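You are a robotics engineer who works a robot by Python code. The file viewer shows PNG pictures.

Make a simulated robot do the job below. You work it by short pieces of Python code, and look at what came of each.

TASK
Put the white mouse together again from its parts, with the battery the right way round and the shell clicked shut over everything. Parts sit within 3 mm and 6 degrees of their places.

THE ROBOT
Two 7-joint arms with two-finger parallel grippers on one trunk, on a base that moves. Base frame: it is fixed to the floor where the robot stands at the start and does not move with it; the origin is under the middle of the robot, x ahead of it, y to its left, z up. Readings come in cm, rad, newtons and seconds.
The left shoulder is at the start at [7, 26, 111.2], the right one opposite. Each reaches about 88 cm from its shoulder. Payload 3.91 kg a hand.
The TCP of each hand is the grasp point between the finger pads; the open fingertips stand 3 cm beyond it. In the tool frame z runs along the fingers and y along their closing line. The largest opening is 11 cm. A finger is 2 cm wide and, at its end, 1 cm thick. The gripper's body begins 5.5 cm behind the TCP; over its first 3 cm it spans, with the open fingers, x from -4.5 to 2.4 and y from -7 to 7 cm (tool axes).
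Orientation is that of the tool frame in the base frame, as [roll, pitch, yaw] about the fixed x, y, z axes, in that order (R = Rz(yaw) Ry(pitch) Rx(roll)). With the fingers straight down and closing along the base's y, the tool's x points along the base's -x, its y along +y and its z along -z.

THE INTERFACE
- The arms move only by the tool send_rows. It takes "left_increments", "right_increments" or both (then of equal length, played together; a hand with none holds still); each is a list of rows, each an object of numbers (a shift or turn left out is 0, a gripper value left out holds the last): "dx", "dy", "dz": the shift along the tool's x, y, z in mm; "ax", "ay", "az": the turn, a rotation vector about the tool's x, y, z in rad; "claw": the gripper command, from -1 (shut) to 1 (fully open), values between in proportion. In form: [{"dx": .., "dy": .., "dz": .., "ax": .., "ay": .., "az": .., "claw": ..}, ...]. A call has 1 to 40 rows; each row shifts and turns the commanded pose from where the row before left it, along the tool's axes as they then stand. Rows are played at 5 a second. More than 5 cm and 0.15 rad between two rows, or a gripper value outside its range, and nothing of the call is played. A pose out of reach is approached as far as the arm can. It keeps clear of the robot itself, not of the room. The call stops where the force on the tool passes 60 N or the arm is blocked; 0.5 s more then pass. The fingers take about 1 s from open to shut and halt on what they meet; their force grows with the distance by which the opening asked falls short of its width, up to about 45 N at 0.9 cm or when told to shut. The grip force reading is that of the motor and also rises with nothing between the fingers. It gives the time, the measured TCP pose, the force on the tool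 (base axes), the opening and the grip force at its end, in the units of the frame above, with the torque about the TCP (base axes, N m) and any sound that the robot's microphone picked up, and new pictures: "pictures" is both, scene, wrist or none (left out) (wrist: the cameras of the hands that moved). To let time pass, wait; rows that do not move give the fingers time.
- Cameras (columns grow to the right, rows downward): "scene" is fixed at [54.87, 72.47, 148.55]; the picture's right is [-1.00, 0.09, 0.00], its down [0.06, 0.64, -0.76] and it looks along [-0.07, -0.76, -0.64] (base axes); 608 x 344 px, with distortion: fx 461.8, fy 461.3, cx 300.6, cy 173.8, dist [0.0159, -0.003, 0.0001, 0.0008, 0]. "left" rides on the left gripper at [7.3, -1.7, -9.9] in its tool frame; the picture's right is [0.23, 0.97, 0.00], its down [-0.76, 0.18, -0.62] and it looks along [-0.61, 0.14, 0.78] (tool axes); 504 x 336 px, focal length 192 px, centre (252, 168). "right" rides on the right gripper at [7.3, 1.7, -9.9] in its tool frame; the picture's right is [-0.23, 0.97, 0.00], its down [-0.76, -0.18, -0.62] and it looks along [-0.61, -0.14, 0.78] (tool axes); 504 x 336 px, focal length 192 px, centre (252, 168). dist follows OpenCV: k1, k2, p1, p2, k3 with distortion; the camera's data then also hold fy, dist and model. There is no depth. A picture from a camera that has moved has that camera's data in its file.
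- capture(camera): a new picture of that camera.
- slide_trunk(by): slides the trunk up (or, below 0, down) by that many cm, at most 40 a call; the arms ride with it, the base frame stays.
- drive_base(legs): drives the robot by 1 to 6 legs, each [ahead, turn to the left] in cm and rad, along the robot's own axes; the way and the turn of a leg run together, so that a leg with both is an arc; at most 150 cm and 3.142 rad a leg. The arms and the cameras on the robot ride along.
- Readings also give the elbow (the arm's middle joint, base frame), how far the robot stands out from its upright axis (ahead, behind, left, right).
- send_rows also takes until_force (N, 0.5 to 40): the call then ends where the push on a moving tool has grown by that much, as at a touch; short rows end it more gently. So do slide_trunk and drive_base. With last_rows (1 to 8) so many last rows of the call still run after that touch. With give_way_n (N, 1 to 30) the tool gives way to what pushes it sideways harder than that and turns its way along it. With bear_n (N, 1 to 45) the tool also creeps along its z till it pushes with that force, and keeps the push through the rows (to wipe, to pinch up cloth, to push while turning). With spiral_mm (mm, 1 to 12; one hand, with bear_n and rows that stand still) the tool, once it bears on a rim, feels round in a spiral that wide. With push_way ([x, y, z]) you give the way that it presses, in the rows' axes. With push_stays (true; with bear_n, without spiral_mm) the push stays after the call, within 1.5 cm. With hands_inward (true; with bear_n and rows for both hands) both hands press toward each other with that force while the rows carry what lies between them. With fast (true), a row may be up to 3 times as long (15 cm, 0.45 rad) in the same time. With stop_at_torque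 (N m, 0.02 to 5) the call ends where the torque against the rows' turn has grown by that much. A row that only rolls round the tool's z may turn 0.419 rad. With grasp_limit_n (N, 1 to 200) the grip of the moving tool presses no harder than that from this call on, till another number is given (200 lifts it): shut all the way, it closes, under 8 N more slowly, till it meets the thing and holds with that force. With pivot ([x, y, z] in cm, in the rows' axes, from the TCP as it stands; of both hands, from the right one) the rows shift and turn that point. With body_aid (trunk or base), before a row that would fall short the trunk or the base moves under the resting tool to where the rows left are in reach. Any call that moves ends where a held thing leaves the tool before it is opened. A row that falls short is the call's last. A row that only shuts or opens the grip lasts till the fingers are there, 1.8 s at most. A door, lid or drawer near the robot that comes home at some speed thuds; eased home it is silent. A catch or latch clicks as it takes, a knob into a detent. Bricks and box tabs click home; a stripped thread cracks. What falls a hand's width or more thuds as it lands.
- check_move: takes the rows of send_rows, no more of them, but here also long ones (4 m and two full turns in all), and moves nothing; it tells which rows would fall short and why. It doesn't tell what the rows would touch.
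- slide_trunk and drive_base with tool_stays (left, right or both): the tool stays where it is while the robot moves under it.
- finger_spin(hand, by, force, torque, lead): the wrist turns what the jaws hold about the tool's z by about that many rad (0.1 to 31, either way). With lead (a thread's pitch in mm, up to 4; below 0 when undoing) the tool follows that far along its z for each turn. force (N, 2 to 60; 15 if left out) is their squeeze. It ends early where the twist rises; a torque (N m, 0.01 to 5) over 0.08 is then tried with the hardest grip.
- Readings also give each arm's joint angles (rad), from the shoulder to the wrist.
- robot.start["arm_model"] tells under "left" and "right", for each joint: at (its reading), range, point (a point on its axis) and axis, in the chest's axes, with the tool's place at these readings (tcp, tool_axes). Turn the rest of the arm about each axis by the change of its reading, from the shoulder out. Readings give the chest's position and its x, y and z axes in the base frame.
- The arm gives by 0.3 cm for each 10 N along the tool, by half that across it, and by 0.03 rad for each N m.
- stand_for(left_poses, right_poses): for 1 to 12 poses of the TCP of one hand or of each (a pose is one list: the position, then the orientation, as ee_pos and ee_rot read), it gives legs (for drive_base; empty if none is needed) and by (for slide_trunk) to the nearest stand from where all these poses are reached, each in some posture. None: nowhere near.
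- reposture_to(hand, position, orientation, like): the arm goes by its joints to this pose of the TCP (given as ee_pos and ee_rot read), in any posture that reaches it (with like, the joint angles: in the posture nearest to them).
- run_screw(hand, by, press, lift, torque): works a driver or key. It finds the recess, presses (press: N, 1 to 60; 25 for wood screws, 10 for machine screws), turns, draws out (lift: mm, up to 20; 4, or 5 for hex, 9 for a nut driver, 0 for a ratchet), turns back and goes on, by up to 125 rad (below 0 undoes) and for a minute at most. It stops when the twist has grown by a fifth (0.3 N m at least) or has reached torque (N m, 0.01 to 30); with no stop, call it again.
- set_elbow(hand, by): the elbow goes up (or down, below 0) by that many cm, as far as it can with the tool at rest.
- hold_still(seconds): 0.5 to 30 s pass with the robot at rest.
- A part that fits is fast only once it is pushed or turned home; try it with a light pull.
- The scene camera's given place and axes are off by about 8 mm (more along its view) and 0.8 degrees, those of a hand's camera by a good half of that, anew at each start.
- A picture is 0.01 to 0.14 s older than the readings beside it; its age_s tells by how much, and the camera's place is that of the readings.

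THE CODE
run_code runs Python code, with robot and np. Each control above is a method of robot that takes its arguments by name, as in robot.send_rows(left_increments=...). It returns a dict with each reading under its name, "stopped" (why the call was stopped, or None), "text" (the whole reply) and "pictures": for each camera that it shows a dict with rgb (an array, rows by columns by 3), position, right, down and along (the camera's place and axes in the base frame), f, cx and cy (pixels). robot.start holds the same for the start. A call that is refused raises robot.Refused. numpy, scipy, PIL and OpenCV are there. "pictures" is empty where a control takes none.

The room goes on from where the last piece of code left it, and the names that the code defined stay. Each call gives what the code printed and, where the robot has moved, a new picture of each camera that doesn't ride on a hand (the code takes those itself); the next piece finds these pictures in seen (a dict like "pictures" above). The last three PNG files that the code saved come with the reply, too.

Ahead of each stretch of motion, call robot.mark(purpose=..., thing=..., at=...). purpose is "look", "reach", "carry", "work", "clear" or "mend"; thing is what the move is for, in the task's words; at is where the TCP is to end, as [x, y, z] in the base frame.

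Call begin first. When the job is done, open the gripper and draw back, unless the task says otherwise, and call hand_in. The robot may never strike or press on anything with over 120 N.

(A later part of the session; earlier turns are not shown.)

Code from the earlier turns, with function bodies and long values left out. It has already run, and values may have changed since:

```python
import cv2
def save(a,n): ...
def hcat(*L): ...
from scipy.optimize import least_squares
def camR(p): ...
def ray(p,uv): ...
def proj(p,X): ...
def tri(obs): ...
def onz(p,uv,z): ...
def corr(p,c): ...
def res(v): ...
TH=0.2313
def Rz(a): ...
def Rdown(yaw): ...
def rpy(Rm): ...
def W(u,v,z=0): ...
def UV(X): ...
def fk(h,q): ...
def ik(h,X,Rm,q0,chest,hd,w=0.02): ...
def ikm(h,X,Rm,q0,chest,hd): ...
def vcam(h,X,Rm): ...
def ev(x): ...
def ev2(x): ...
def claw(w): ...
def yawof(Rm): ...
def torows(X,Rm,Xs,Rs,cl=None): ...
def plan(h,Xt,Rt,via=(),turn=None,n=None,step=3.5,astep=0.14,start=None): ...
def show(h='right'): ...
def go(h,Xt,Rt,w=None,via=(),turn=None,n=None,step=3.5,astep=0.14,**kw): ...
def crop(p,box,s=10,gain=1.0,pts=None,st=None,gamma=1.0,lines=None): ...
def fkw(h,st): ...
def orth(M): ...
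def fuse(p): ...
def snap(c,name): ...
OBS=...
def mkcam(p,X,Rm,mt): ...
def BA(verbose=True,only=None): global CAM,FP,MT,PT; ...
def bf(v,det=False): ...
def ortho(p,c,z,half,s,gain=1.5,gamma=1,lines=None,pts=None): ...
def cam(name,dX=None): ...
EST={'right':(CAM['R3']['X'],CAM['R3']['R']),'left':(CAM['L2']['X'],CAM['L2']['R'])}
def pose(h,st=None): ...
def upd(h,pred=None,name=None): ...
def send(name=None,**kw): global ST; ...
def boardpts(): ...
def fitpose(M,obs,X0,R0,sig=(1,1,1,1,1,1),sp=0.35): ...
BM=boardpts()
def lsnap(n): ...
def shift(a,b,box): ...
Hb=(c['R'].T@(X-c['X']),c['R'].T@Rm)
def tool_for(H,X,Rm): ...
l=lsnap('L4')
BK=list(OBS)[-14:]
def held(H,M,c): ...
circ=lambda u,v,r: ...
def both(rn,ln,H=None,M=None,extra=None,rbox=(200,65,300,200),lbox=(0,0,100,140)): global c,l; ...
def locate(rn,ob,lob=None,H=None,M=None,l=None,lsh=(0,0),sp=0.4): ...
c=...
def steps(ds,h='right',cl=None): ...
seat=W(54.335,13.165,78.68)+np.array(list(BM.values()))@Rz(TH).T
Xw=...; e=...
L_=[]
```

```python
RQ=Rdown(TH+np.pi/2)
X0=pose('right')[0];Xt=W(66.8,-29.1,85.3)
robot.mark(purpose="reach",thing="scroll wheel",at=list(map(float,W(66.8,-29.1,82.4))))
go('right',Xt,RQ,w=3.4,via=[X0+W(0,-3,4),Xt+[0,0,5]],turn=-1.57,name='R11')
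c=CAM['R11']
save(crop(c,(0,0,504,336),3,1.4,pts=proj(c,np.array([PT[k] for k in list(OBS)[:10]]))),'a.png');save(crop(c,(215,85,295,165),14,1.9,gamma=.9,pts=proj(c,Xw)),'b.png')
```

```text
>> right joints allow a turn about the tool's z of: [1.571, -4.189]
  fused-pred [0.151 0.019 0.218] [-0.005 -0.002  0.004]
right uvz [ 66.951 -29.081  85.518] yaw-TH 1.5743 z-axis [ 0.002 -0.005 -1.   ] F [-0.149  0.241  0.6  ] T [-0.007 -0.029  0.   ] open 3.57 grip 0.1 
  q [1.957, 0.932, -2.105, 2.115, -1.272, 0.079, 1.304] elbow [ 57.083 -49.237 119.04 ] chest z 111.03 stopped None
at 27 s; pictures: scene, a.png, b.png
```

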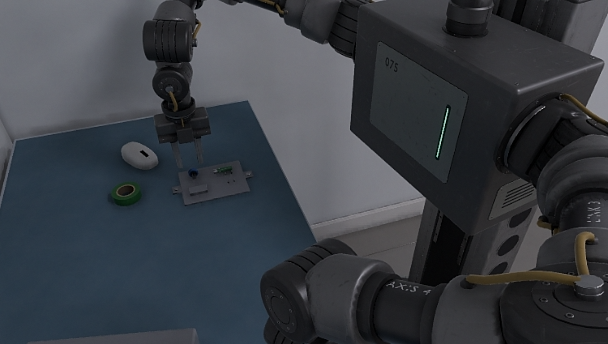

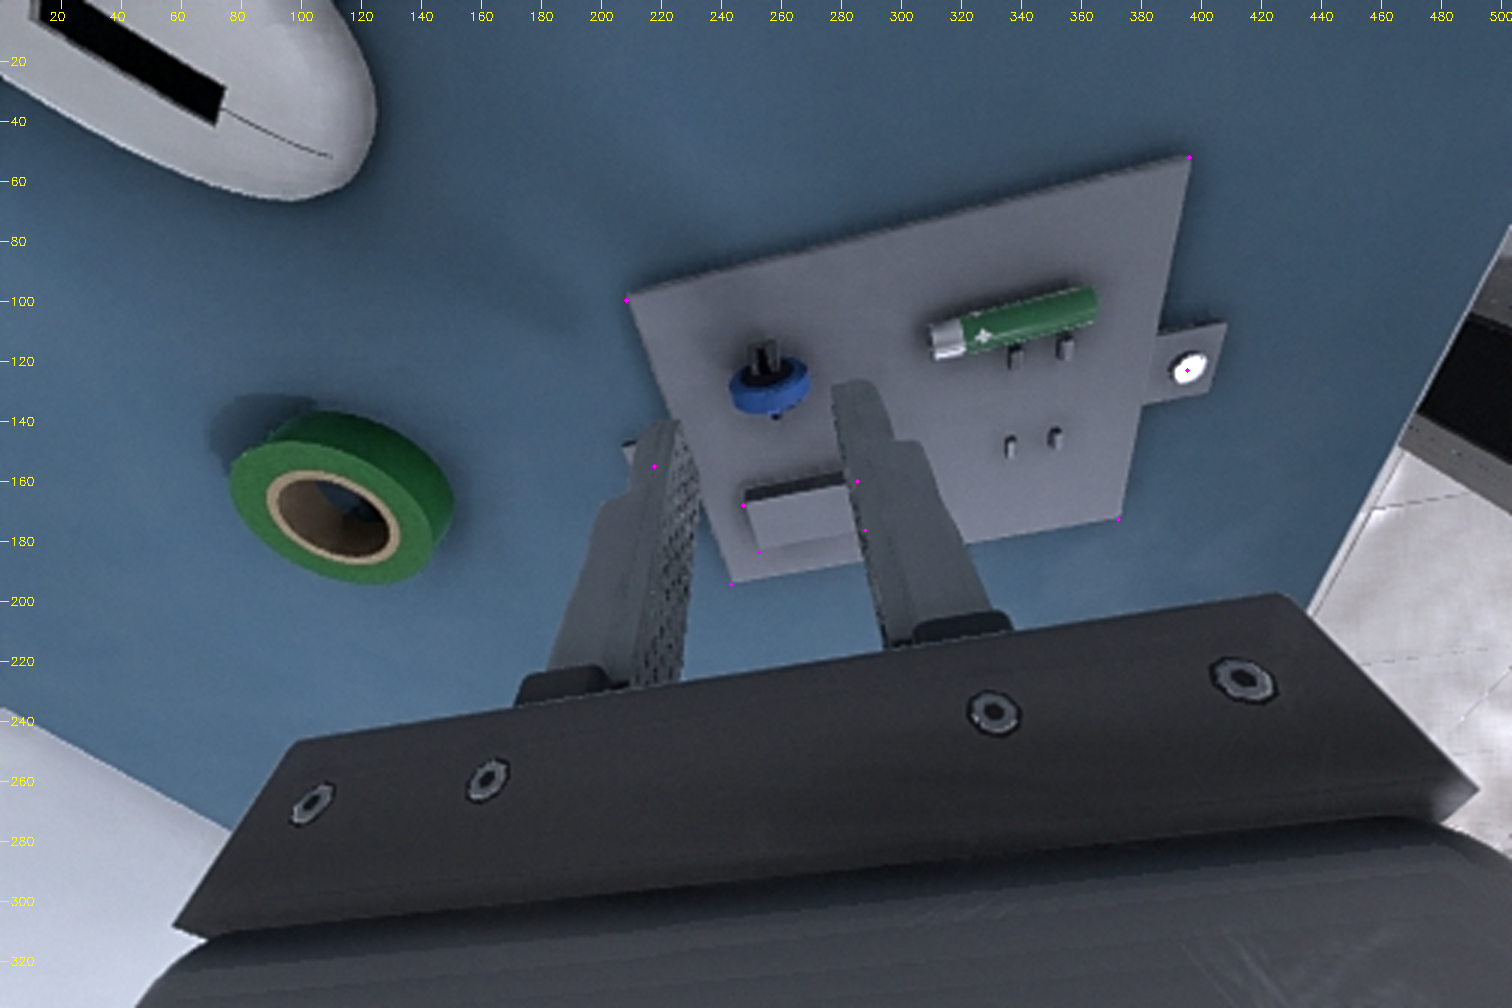

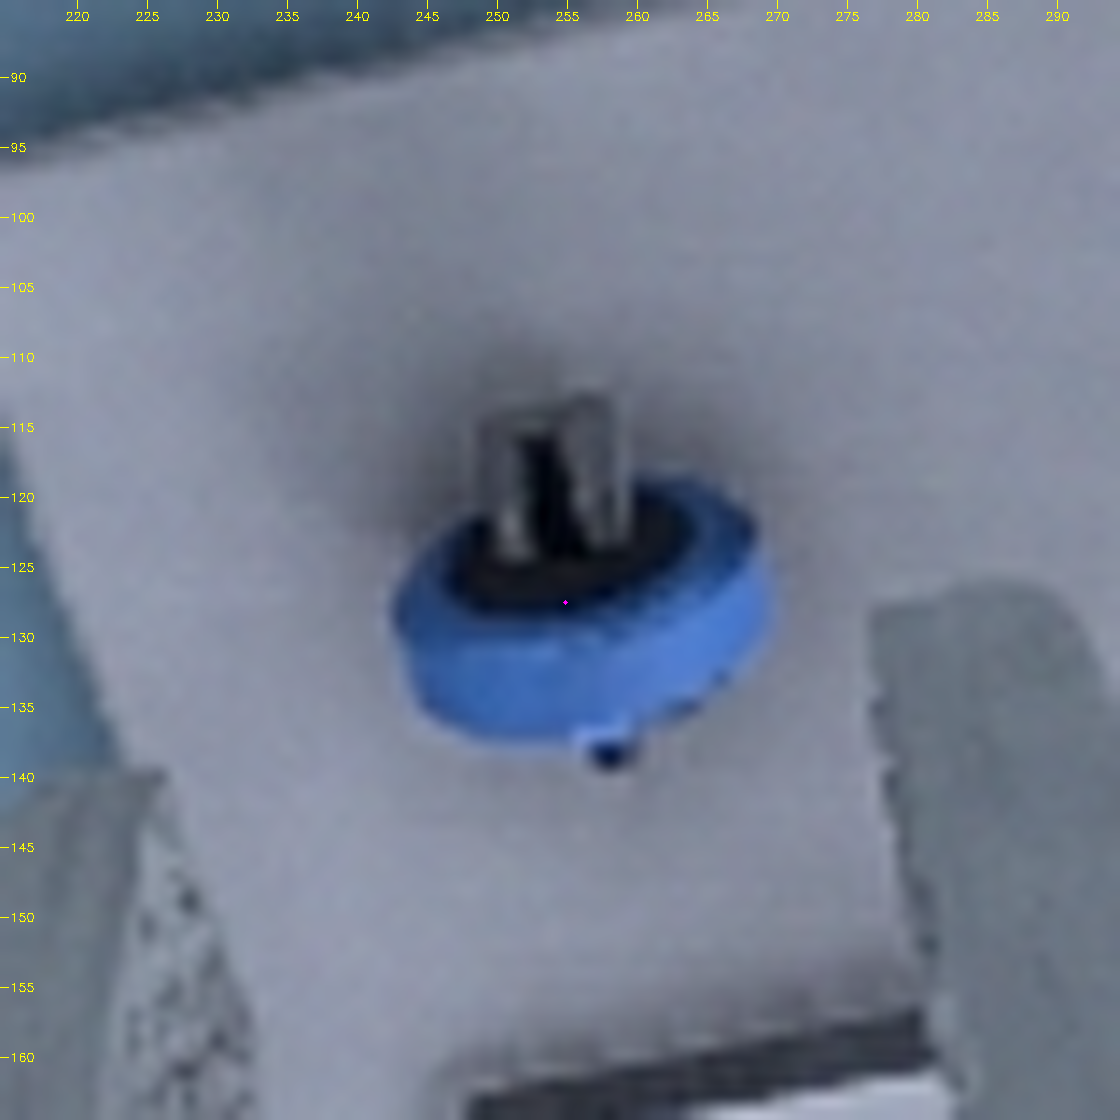

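```python
L_=[]
for k in ['trayA','trayB','trayC','trayD','screw1','blk4','post','post2']:
    x,y=np.round(proj(c,PT[k])[0]);L_.append(crop(c,(x-12,y-12,x+12,y+12),16,2.0,pts=proj(c,PT[k])))
save(np.vstack([hcat(*L_[:4]),hcat(*L_[4:])]),'a.png')
save(crop(c,(300,85,375,130),18,1.9,pts=proj(c,PT['batplus'])),'b.png')
```

```text
at 27 s; pictures: a.png, b.png
```

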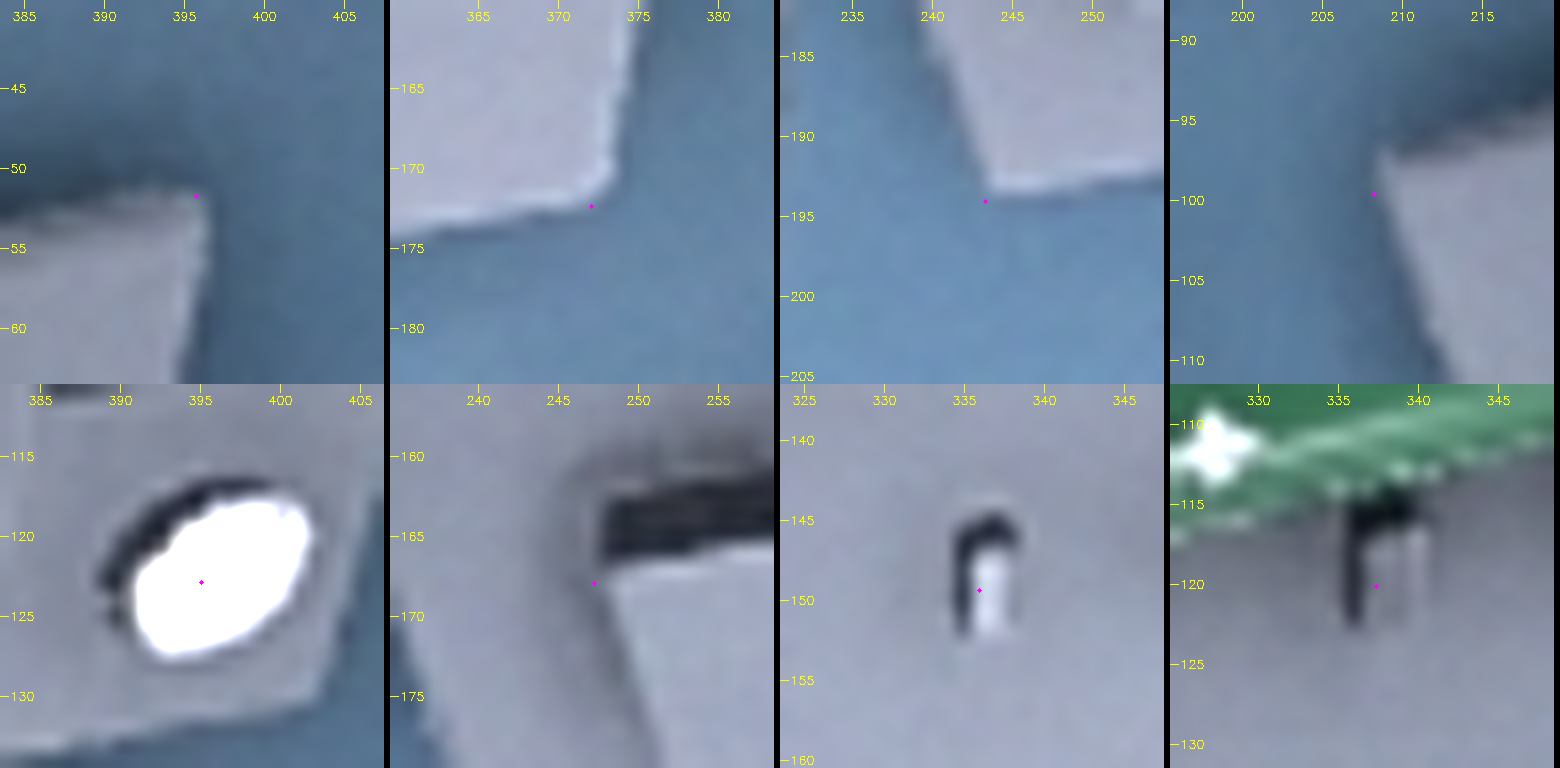

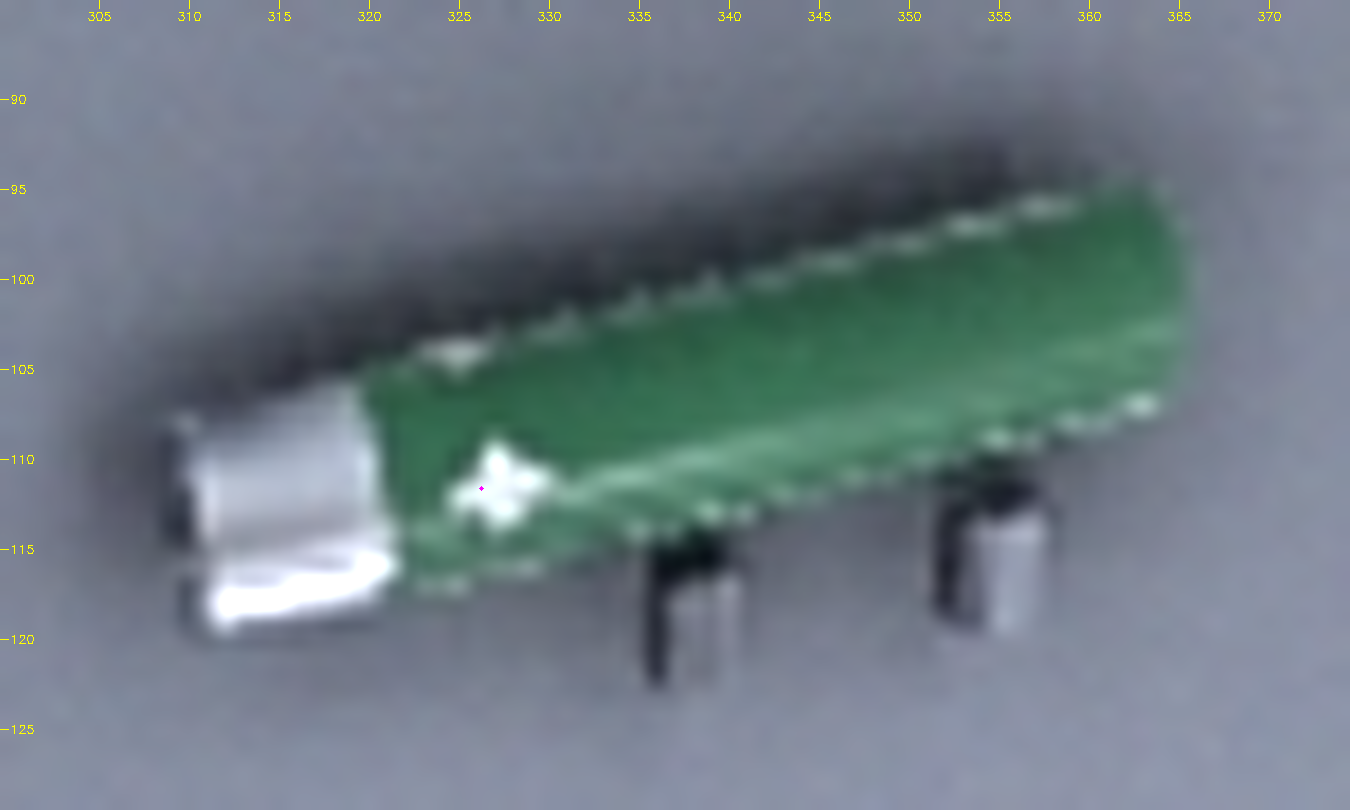

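```python
for k,uv in {'trayA':(396.7,51.8),'trayB':(373.1,172.1),'trayC':(243.8,194),'trayD':(208.2,98),'screw1':(396.7,122.7),'blk4':(247.9,167),'post':(336.7,149.5),'post2':(338.8,119.7),'post3':(355.6,116.5),'batplus':(327.3,111.4)}.items(): OBS[k]['R11']=uv
BA(only=['trayA','trayB','trayC','trayD','post','post2','post3','batplus','plus','minus','bossm','bossp','forkmf','forkpf','forkmr','cplus','cminus'])
from scipy.spatial import ConvexHull
def sdist(P2,q):
    h=ConvexHull(P2);return (q@h.equations[:,:2].T+h.equations[:,2]).max(1)
def hull(P2):
    h=ConvexHull(P2);return P2[np.r_[h.vertices,h.vertices[0]]]
ang=np.linspace(0,2*np.pi,48,endpoint=False)
def cyl(r,a,b): # axis along local y
    return np.array([(r*np.cos(t),y,r*np.sin(t)) for y in(a,b) for t in ang])
def outline(p,box,fn,thr,s=8):
    x0,y0,x1,y1=[int(b) for b in box];a=cv2.resize(p['rgb'][y0:y1,x0:x1].astype(np.float32),None,fx=s,fy=s,interpolation=cv2.INTER_CUBIC)
    m=(fn(a)>thr).astype(np.uint8);cs,_=cv2.findContours(m,cv2.RETR_EXTERNAL,cv2.CHAIN_APPROX_NONE);q=max(cs,key=cv2.contourArea)[:,0].astype(float)
    q=(q+.5)/s-.5+[x0,y0];q=q[sdist(q,q)>-0.35];return q[::s*2]
WO={'R11':np.array([(242.4,128.1),(244.5,124.1),(247.7,121.9),(262,118.5),(265.9,119.3),(268.6,122.1),(269.6,127),(268.1,131.3),(263.8,135.1),(251.6,137.8),(246.6,136.8),(243.9,133.8)]),
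'R2':np.array([(325.2,111.5),(325.8,114.8),(328.8,117.2),(341.5,113),(343,109.5),(341.7,105.3),(338,103.8),(327,108.5)]),
'R1':np.array([(154,137.5),(154.7,133.4),(157.5,132),(160.3,133),(155.3,141.5),(158,143.5),(160.7,143.4),(162,141.3)]),
'L0':np.array([(43.4,127.5),(44.6,123.6),(48,121.7),(53,122.7),(46,131.3),(50.5,132.8),(55,132.4),(56.7,130.4)]),
'R3':np.array([(295.3,14.8),(299,18.4),(305.5,16.7),(308.8,13.3),(310.5,5)])}
def wf(v):
    Rm=Rz(TH+v[3]);X=W(*v[:3])+cyl(v[4],-v[5],v[5])@Rm.T
    return np.concatenate([sdist(proj(CAM[k],X),q)/.35 for k,q in WO.items()])
sw=least_squares(wf,[66.8,-29.1,79.8,0,1.1,.35]);print(sw.x,np.sqrt(np.diag(np.linalg.inv(sw.jac.T@sw.jac))),np.sqrt(np.mean(sw.fun**2)))
c=CAM['R11'];print(UV(onz(c,(257.9,139.4),sw.x[2]+.12)),UV(onz(c,(252.7,115.4),sw.x[2]-.12)))
```

```text
rms 0.5854112209703449 
 [[-0.245  0.078  0.678  0.01   0.003  0.009]
 [ 0.057 -0.159  0.576  0.004  0.002  0.008]
 [ 0.571  0.2   -0.608  0.009 -0.     0.002]] sd right [0.043 0.029 0.06  0.002 0.001 0.001] finger [0.964 0.055 2.982]
L0 [-0.008  0.002  0.004  0.     0.001 -0.   ] tcp [ 55.833  13.886 108.624]
L2 [ 0.008 -0.016  0.    -0.    -0.    -0.   ] tcp [54.362 31.233 85.668]
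R0 [-0.01   0.006  0.007  0.     0.     0.   ] tcp [ 31.634 -22.349 106.177]
R1 [-0.008  0.006  0.038  0.001  0.    -0.   ] tcp [ 55.46   -8.766 106.194]
R11 [ 0.04   0.014 -0.012 -0.    -0.    -0.   ] tcp [ 66.993 -29.077  85.506]
R2 [-0.011 -0.004 -0.01  -0.     0.    -0.   ] tcp [ 58.59  -20.391  96.715]
R3 [-0.054  0.028  0.014  0.     0.    -0.   ] tcp [ 59.154 -24.088  86.93 ]
R4 [ 0.054  0.006 -0.002  0.    -0.    -0.   ] tcp [ 59.054 -23.846  81.694]
R6 [-0.004 -0.051 -0.042 -0.     0.    -0.   ] tcp [53.845  6.339 86.193]
[-0.129 -0.205  0.151  0.179  0.133  0.223 -0.306 -1.056  0.12   0.489  0.091 -0.031] [ 0.091  0.27   0.03  -0.256  0.015 -0.451 -0.105  0.456]
trayA [ 55.391 -31.984  78.341] [0.041 0.038 0.079] {'R1': [-0.2, 0.4], 'R2': [0.1, -0.0], 'R3': [-0.1, 0.0], 'S0': [-0.2, 0.1], 'L0': [0.0, -0.2], 'R0': [0.1, 0.2], 'R4': [-0.2, -0.1], 'R11': [0.2, -0.2]}
trayB [ 55.385 -20.108  78.376] [0.044 0.037 0.085] {'R1': [0.4, -0.1], 'R2': [0.2, -0.2], 'R3': [0.1, 0.2], 'S0': [-0.1, -0.2], 'L0': [0.0, -0.3], 'R0': [-0.2, -0.3], 'R11': [-0.1, 0.1]}
trayC [ 70.237 -20.079  78.352] [0.047 0.045 0.094] {'R1': [0.0, 0.2], 'R2': [0.0, -0.0], 'S0': [0.1, -0.1], 'L0': [0.4, -0.3], 'R0': [-0.0, 0.1], 'R11': [0.0, -0.0]}
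trayD [ 70.223 -32.007  78.398] [0.05  0.045 0.096] {'R1': [0.1, -0.1], 'R2': [0.1, 0.3], 'S0': [-0.3, 0.1], 'L0': [0.1, 0.0], 'R0': [-0.1, -0.1], 'R11': [0.1, 0.1]}
post [ 59.583 -24.47   78.813] [0.045 0.032 0.091] {'R2': [0.1, 0.1], 'R3': [-0.0, -0.0], 'R4': [-0.1, -0.0], 'R11': [0.1, -0.1]}
post2 [ 59.549 -27.669  78.813] [0.042 0.034 0.087] {'R2': [-0.1, -1.1], 'R3': [0.2, 0.5], 'R1': [1.5, 0.7], 'R4': [0.3, 0.0], 'R11': [-0.3, 0.0]}
post3 [ 58.151 -27.688  78.936] [0.055 0.04  0.107] {'R2': [-1.0, -0.7], 'R3': [0.2, -0.2], 'R11': [0.1, 0.1]}
batplus [ 60.735 -29.006  79.476] [0.038 0.035 0.08 ] {'R2': [0.2, 0.0], 'R3': [-0.1, 0.2], 'R1': [0.2, -0.1], 'R4': [0.1, -0.0], 'R11': [-0.0, -0.0]}
plus [50.982 11.872 78.301] [0.043 0.04  0.082] {'S0': [-0.2, -0.1], 'L0': [-0.0, -0.4], 'R0': [-0.3, 0.0], 'L2': [0.1, 0.1], 'R1': [-0.0, 0.2], 'R6': [-0.2, 0.4]}
minus [50.941 14.515 78.254] [0.044 0.04  0.082] {'S0': [-0.3, -0.0], 'L0': [-0.0, -0.1], 'R0': [0.1, -0.3], 'L2': [-0.1, 0.1], 'R1': [-0.1, -0.2], 'R6': [-0.0, -0.1]}
bossm [54.411 12.019 78.502] [0.046 0.043 0.086] {'L2': [-0.0, -0.1], 'R1': [0.1, 0.4], 'L0': [0.4, -0.7], 'R6': [-0.1, -0.1]}
bossp [54.418 14.308 78.517] [0.046 0.043 0.085] {'L2': [-0.0, 0.0], 'R1': [0.4, 0.2], 'L0': [0.1, -0.2], 'R6': [0.1, 0.0]}
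forkmf [57.08  12.535 80.575] [0.043 0.039 0.081] {'L2': [0.0, -0.4], 'R1': [0.1, 0.4], 'L0': [-0.1, 0.0], 'R6': [-0.1, -0.1]}
forkpf [57.098 13.818 80.544] [0.043 0.039 0.08 ] {'L2': [0.0, 0.4], 'R1': [0.1, 0.1], 'L0': [0.1, 0.0], 'R0': [0.1, -0.0], 'R6': [0.5, 0.2]}
forkmr [56.37  12.546 80.587] [0.049 0.048 0.088] {'L2': [0.1, -0.3], 'R1': [0.1, 0.0], 'L0': [-0.1, 1.3]}
cplus [52.283 10.824 79.082] [0.043 0.044 0.085] {'L2': [-0.1, -0.1], 'L0': [-0.3, -0.1], 'S0': [-0.1, 0.3], 'R1': [1.3, -0.2], 'R6': [-0.0, -0.2]}
cminus [52.286 15.503 79.151] [0.047 0.042 0.085] {'L2': [-0.4, 0.5], 'L0': [0.0, 0.1], 'R1': [0.2, -0.2], 'R0': [0.1, 0.2], 'S0': [0.9, 0.1], 'R6': [0.2, -0.3]}
[ 66.767 -29.059  79.765   0.009   1.135   0.303] [0.009 0.01  0.019 0.014 0.01  0.01 ] 0.6377076965387763
[ 66.836 -27.978  79.885] [ 66.803 -30.158  79.645]
at 27 s; pictures: none, as the robot has not moved
```

```python
def onv(p,uv,v):
    o,d=ray(p,uv);o=UV(o);d=UV(d);return o+d*(v-o[1])/d[1]
print([onv(CAM['L2'],uv,13.97) for uv in [(43.3,108),(39,106),(64.5,103)]])
EST['right']=(c['X'],c['R'])
Xw=W(*sw.x[:3]);Xg=Xw+[0,0,2.66]
go('right',Xg,RQ,via=[Xg+[0,0,1.8]],step=1.0,name='R12',until_force=4)
c=CAM['R12'];WM=cyl(1.135,-.31,.31);AXM=cyl(.15,-1.09,1.09)
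save(crop(c,(215,105,295,185),12,1.9,gamma=.9,lines=[hull(proj(c,Xw+m@Rz(TH).T)) for m in (WM,AXM)]),'b.png')
```

```text
[array([56.738, 13.97 , 80.161]), array([56.563, 13.97 , 80.498]), array([56.341, 13.97 , 78.266])]
>> right joints allow a turn about the tool's z of: [1.745, -4.189]
  fused-pred [-0.115  0.068 -0.123] [0.005 0.002 0.004]
right uvz [ 66.652 -28.992  82.301] yaw-TH 1.5749 z-axis [-0.002  0.005 -1.   ] F [0.143 0.172 0.   ] T [ 0.025 -0.026 -0.03 ] open 3.57 grip 0.0 
  q [1.873, 0.932, -2.114, 2.096, -1.222, 0.012, 1.285] elbow [ 57.238 -49.017 116.83 ] chest z 111.03 stopped None
at 29 s; pictures: scene, b.png
```

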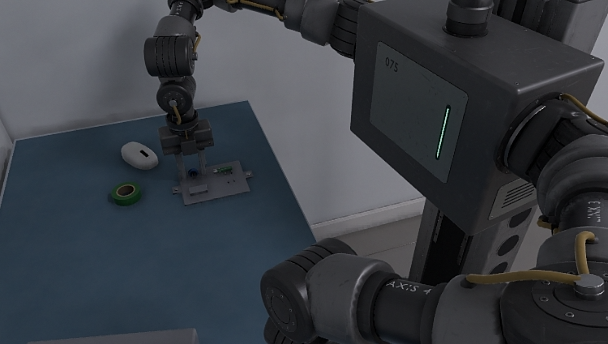

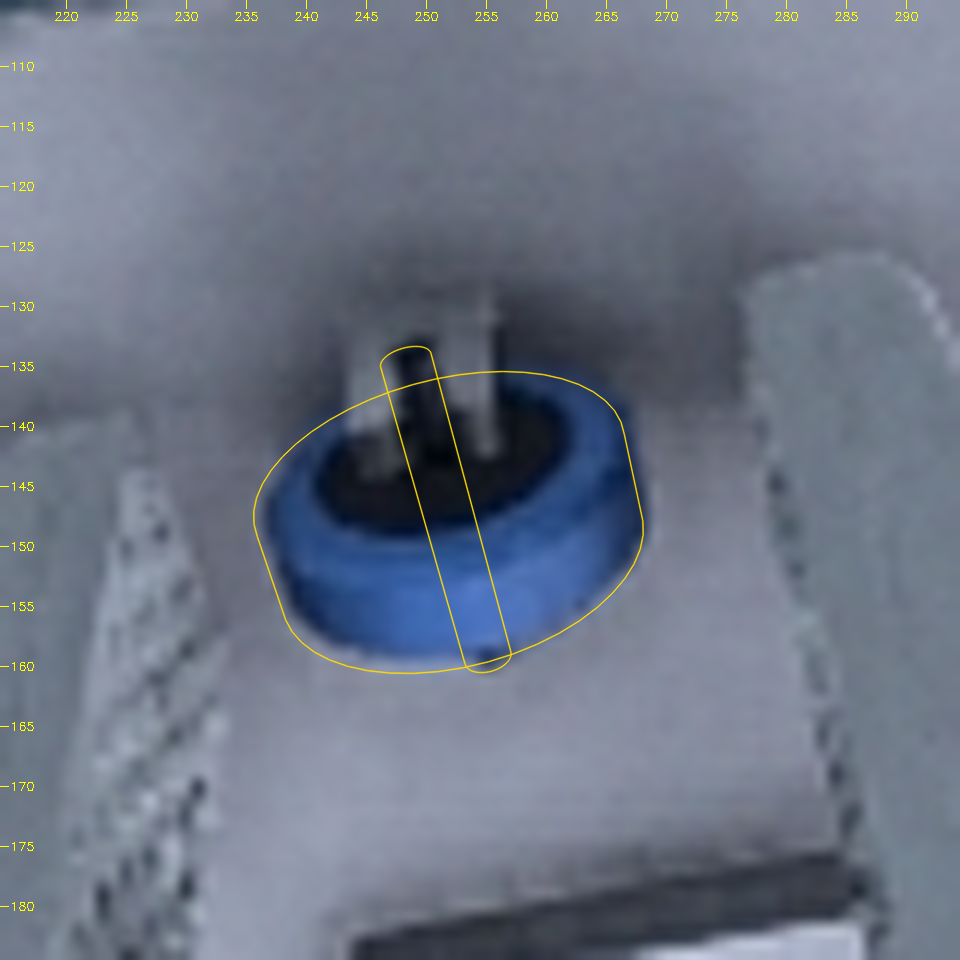

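```python
send(right_increments=steps([(0.06,0,0)],cl=[-1])+[dict(claw=-1)],grasp_limit_n=10,name='R13')
c=CAM['R13']
save(crop(c,(215,105,295,185),12,1.9,gamma=.9,lines=[hull(proj(c,Xw+m@Rz(TH).T)) for m in (WM,AXM)]),'b.png')
def patches(c,ks,n='a.png',g=2.0):
    L_=[]
    for k in ks:
        x,y=np.round(proj(c,PT[k])[0])
        if 12<=x<492 and 12<=y<324:
            a=crop(c,(x-12,y-12,x+12,y+12),16,g,pts=proj(c,PT[k]));cv2.putText(a,k,(150,370),0,.6,(255,255,0),1);L_.append(a)
    while len(L_)%4:L_.append(L_[0]*0)
    save(np.vstack([hcat(*L_[i:i+4]) for i in range(0,len(L_),4)]),n)
patches(c,['trayA','trayB','trayC','trayD','screw1','blk4','post','batplus'])
```

```text
>> right joints allow a turn about the tool's z of: [1.745, -4.189]
  fused-pred [ 0.08   0.081 -0.062] [-0.001  0.001 -0.007]
right uvz [ 66.792 -28.911  82.239] yaw-TH 1.5681 z-axis [-0.003  0.005 -1.   ] F [0.361 0.223 0.9  ] T [ 0.007 -0.012  0.   ] open 2.22 grip 7.6 
  q [1.869, 0.932, -2.112, 2.093, -1.222, 0.012, 1.29] elbow [ 57.773 -48.968 117.08 ] chest z 111.03 stopped None
at 31 s; pictures: scene, b.png, a.png
```

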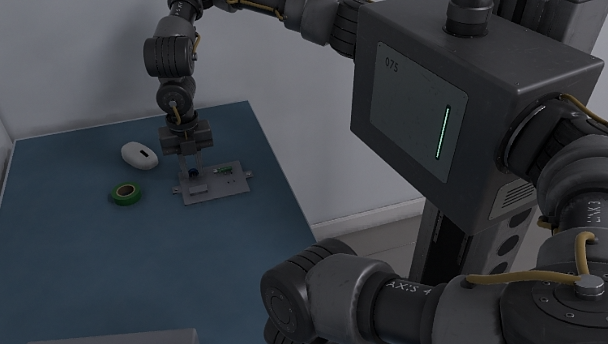

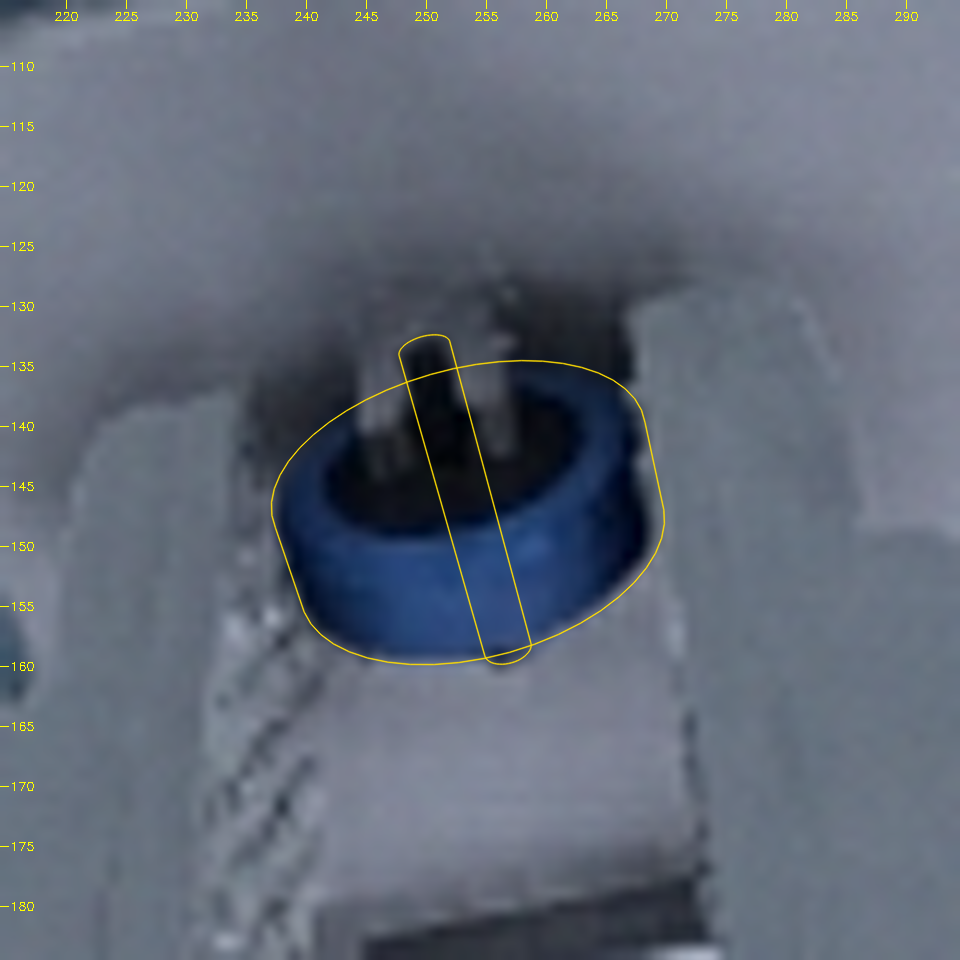

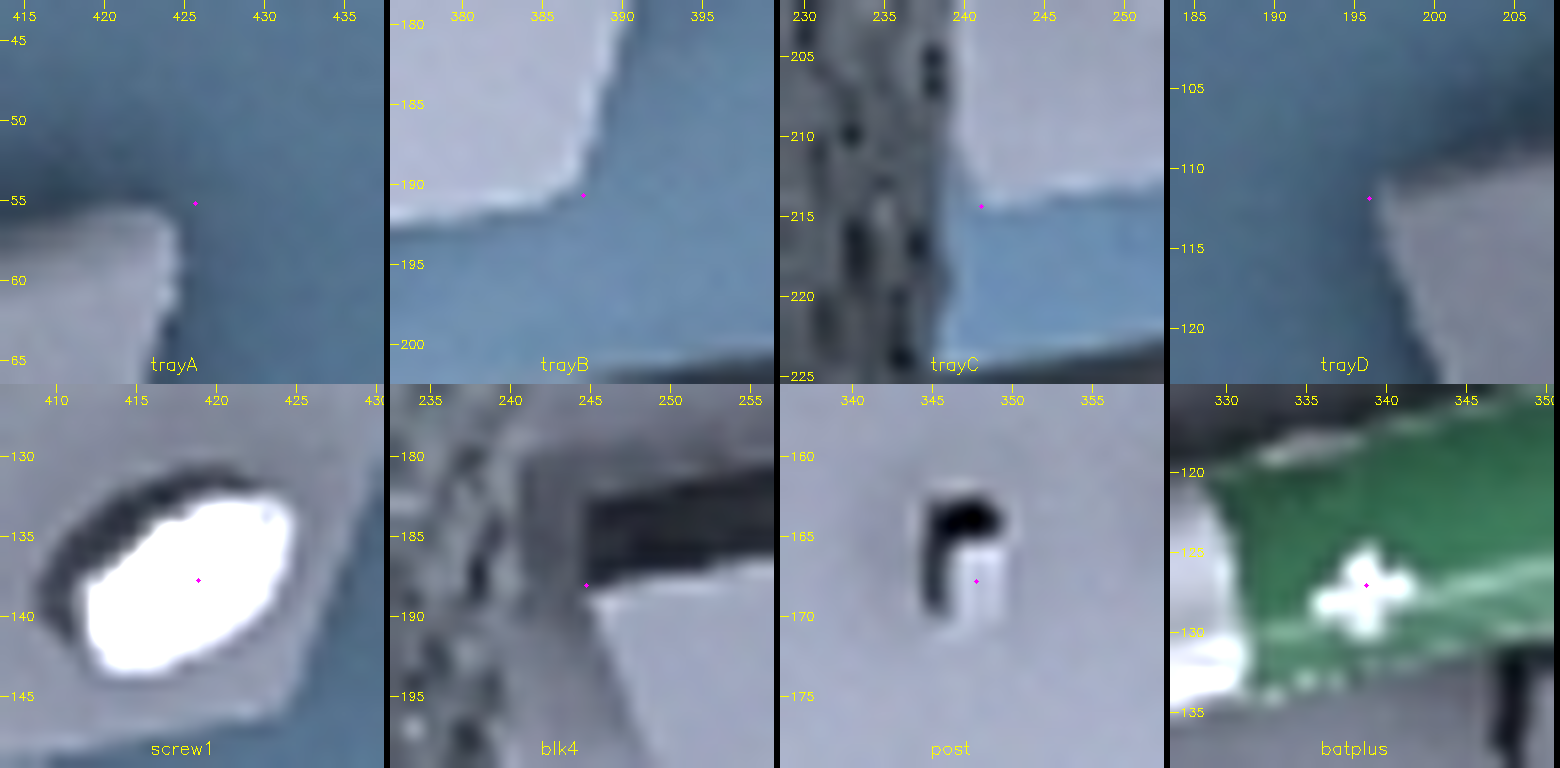

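```python
c=locate('R13',{'trayA':(425.1,55.7),'trayB':(387.3,190.8),'trayC':(241,214.7),'trayD':(196,112),'screw1':(418.3,138),'blk4':(244.8,188.6),'post':(347.9,168.2),'batplus':(338.5,127.6)})
Hw=(c['R'].T@(Xw-c['X']),RQ.T@Rz(TH));print(Hw[0]);Hw[0][1]=0
WP={'c':np.zeros(3),'a+':np.array([0,1.09,0]),'a-':np.array([0,-1.09,0])}
X0,R0=pose('right');Xt,Rt=tool_for(Hw,W(56.73,13.17,82.3),Rz(TH-0.002))
robot.mark(purpose="carry",thing="scroll wheel",at=list(map(float,Xt-[0,0,2.1])))
X1=[X0+[0,0,z] for z in(0.3,0.9,1.8)]
Xs,Rs=plan('right',Xt,Rt,via=[X1[-1]+[0,0,5],Xt+[0,0,5]],start=(X1[-1],R0))
send(right_increments=torows(X0,R0,X1+Xs,[R0]*3+Rs),name='R14')
def wheelview(rn,ln):
    global c,l
    c=CAM[rn];l=lsnap(ln);pts=np.array([PT[k] for k in BK]);ms=[c['X']+(Hw[0]+m@Hw[1].T)@c['R'].T for m in (WM,AXM)]
    print('wheel',UV(c['X']+c['R']@Hw[0]),shift(CAM['L2'],l,(5,2,100,46)))
    save(hcat(crop(c,(205,80,345,180),8,1.9,pts=proj(c,pts),lines=[hull(proj(c,m)) for m in ms]),crop(l,(0,0,100,150),8,1.8,pts=proj(l,pts),lines=[hull(proj(l,m)) for m in ms])),'a.png')
wheelview('R14','L8')
```

```text
located [ 66.782 -28.939  82.242] delta [-0.009 -0.029  0.003] res [ 0.2  0.2  0.1  0.2  0.  -0.2 -0.1  0.7  0.5  0.2 -0.2 -0.6 -0.9 -0.4  0.1 -0.4]
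[0.13  0.007 2.477]
>> right joints allow a turn about the tool's z of: [0.873, -3.491]
  fused-pred [-0.221 -0.223 -0.003] [-0.003 -0.003  0.   ]
right uvz [56.509 13.077 84.774] yaw-TH 1.5691 z-axis [ 0.003 -0.003 -1.   ] F [ 0.006 -0.412  0.6  ] T [-0.025  0.026 -0.01 ] open 2.22 grip 7.3 
  q [1.819, -0.201, -1.864, 1.73, -1.199, 0.185, 2.105] elbow [ 62.157  -9.153 119.17 ] chest z 111.05 stopped None
left shift [-0.01  0.03 -0.02]
wheel [56.518 12.939 82.297] [-0.111  0.034  0.991]
at 35 s; pictures: scene, a.png
```

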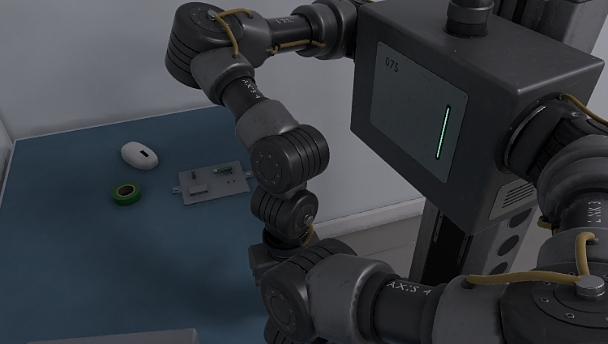

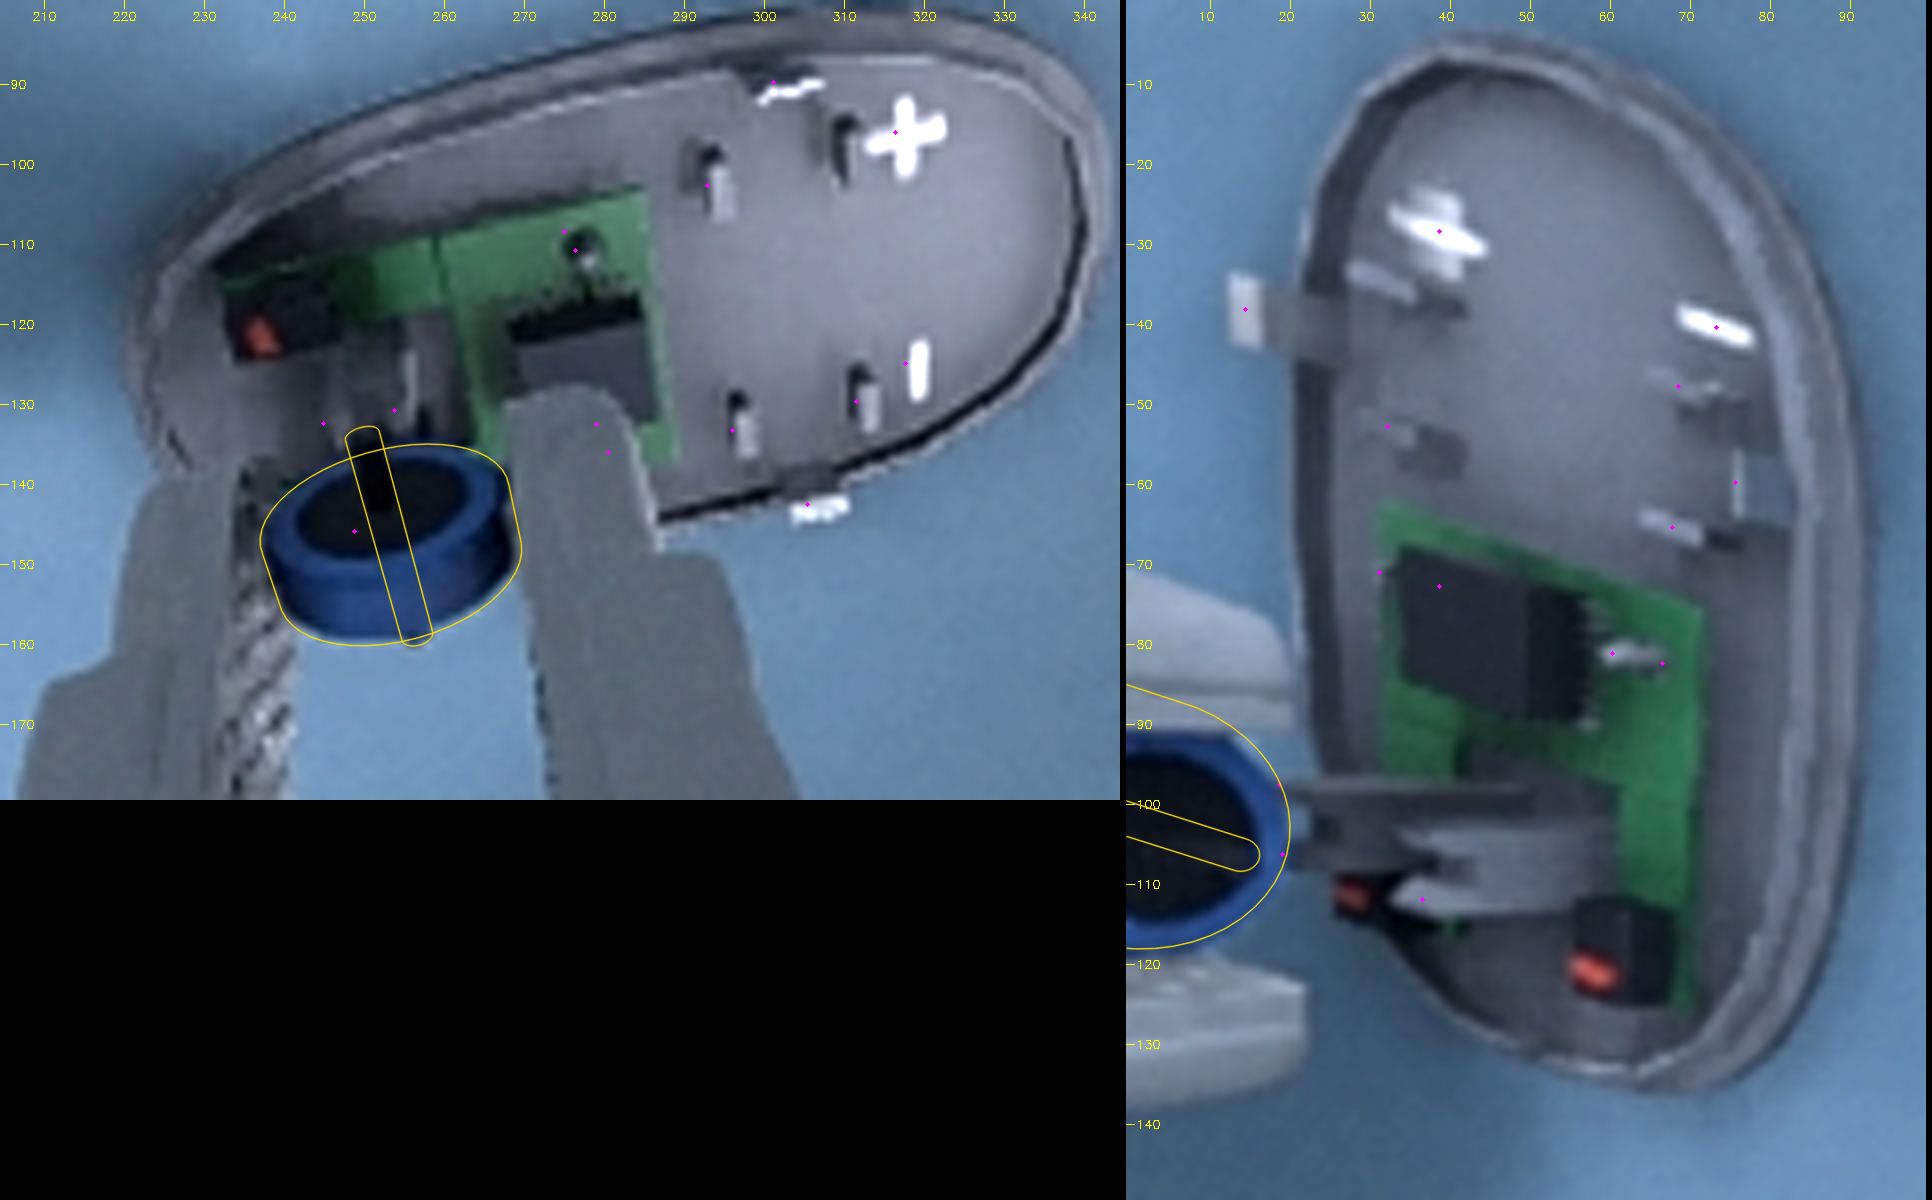

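```python
for k,uv in {'plus':(317.6,96.75),'minus':(319.4,125.9),'cplus':(303.5,90.9,2),'cminus':(307,143.1),'ribmf':(294.5,103.6),'ribpf':(297.75,133.75),'ribpr':(313,130.4),'pinm':(278,111.9)}.items(): OBS[k]['R14']=uv
for k,uv in {'plus':(274,154.7),'minus':(249.3,159.7),'cminus':(236,156.7),'ribmf':(271.8,141),'ribpf':(243.7,147),'forkmf':(255.2,109),'forkpf':(239,112.7),'forkmr':(257,117.5)}.items(): OBS[k]['R10']=uv
BA(only=BK)
c=CAM['R14'];EST['right']=(c['X'],c['R'])
wheelview('R14','L8')
```

```text
rms 0.5822430366822084 
 [[-0.257  0.072  0.665  0.012  0.004  0.009]
 [ 0.053 -0.171  0.57   0.004  0.002  0.008]
 [ 0.609  0.169 -0.637  0.009 -0.     0.   ]] sd right [0.04  0.028 0.058 0.002 0.001 0.001] finger [0.965 0.057 2.986]
L0 [-0.011  0.018  0.014  0.     0.001  0.   ] tcp [ 55.834  13.902 108.634]
L2 [-0.014 -0.013 -0.003 -0.     0.    -0.   ] tcp [54.342 31.24  85.666]
R0 [-0.016  0.001  0.018  0.001  0.     0.   ] tcp [ 31.627 -22.354 106.189]
R1 [-0.013  0.016  0.058  0.001  0.    -0.   ] tcp [ 55.457  -8.755 106.215]
R10 [ 0.025 -0.053 -0.026 -0.    -0.     0.   ] tcp [55.15  13.165 85.453]
R11 [ 0.04   0.021 -0.018  0.    -0.    -0.   ] tcp [ 66.995 -29.07   85.5  ]
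R14 [ 0.077 -0.017 -0.018 -0.    -0.    -0.   ] tcp [56.58  13.043 84.756]
R2 [-0.022  0.001 -0.011 -0.     0.    -0.   ] tcp [ 58.58  -20.384  96.714]
R3 [-0.06   0.037  0.013  0.     0.    -0.   ] tcp [ 59.151 -24.078  86.929]
R4 [ 0.054  0.014 -0.01   0.    -0.    -0.   ] tcp [ 59.055 -23.839  81.685]
R6 [-0.044 -0.033 -0.013 -0.     0.     0.   ] tcp [53.81   6.366 86.221]
[-0.102 -0.228  0.164  0.18   0.175  0.25  -0.277 -1.019  0.138  0.499  0.163 -0.027] [ 0.1    0.269  0.017 -0.238 -0.043 -0.437 -0.155  0.483]
plus [50.954 11.901 78.323] [0.037 0.031 0.076] {'S0': [-0.3, -0.1], 'L0': [-0.0, -0.3], 'R0': [-0.3, 0.1], 'L2': [0.0, 0.2], 'R1': [-0.1, 0.3], 'R6': [-0.2, 0.3], 'R14': [0.3, -0.0], 'R10': [-0.1, -0.0]}
minus [50.9   14.551 78.286] [0.038 0.032 0.075] {'S0': [-0.3, -0.0], 'L0': [0.0, -0.1], 'R0': [0.2, -0.3], 'L2': [-0.1, 0.0], 'R1': [-0.0, -0.2], 'R6': [-0.1, -0.0], 'R14': [-0.3, -0.2], 'R10': [-0.0, 0.1]}
pinm [54.318 12.058 79.128] [0.039 0.036 0.078] {'L2': [-0.0, 0.1], 'R1': [0.2, -0.3], 'R14': [0.0, -0.0]}
bossm [54.373 12.053 78.524] [0.041 0.038 0.081] {'L2': [-0.0, -0.1], 'R1': [0.1, 0.4], 'L0': [0.4, -0.7], 'R6': [-0.0, -0.1]}
pinp [54.325 14.372 79.153] [0.055 0.077 0.113] {'L2': [-0.0, 0.0], 'R1': [-0.0, -0.2]}
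bossp [54.38  14.341 78.541] [0.042 0.038 0.08 ] {'L2': [-0.0, 0.1], 'R1': [0.4, 0.2], 'L0': [0.1, -0.2], 'R6': [0.1, 0.0]}
forkmf [57.046 12.571 80.592] [0.036 0.032 0.075] {'L2': [0.1, -0.3], 'R1': [0.1, 0.4], 'L0': [-0.0, 0.0], 'R6': [-0.1, -0.2], 'R10': [0.0, 0.1]}
forkpf [57.057 13.852 80.564] [0.036 0.033 0.074] {'L2': [-0.0, 0.4], 'R1': [0.1, 0.1], 'L0': [0.2, 0.0], 'R0': [0.1, -0.0], 'R6': [0.6, 0.2], 'R10': [-0.1, -0.1]}
forkmr [56.345 12.579 80.599] [0.038 0.035 0.078] {'L2': [0.2, -0.2], 'R1': [0.1, 0.1], 'L0': [-0.1, 1.3], 'R10': [0.1, 0.2]}
cplus [52.243 10.864 79.108] [0.038 0.036 0.079] {'L2': [-0.1, -0.1], 'L0': [-0.2, -0.1], 'S0': [-0.0, 0.3], 'R1': [1.4, -0.2], 'R6': [-0.1, -0.2], 'R14': [-0.6, -0.2]}
cminus [52.238 15.541 79.18 ] [0.039 0.035 0.077] {'L2': [-0.3, 0.4], 'L0': [0.1, 0.1], 'R1': [0.3, -0.2], 'R0': [0.2, 0.2], 'S0': [0.9, 0.1], 'R6': [0.2, -0.2], 'R14': [-0.1, 0.2], 'R10': [0.3, -0.3]}
ribmf [52.911 11.827 78.782] [0.035 0.031 0.076] {'L2': [-0.0, -0.1], 'R1': [0.1, 0.0], 'L0': [0.2, 0.0], 'R6': [-0.1, 0.0], 'R14': [0.0, -0.1], 'R10': [0.1, -0.1]}
ribpr [51.563 14.611 78.768] [0.038 0.034 0.075] {'L2': [-0.0, -0.0], 'R1': [-0.4, -0.1], 'R6': [-0.3, 0.1], 'R14': [-0.0, -0.0]}
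ribpf [52.917 14.619 78.798] [0.037 0.033 0.075] {'L2': [0.0, -0.1], 'R1': [0.0, 0.0], 'R6': [0.2, 0.3], 'R14': [-0.2, 0.1], 'R10': [-0.1, -0.2]}
left shift [-0.01  0.03 -0.02]
wheel [56.59  12.904 82.28 ] [-0.113  0.062  0.991]
at 35 s; pictures: a.png
```

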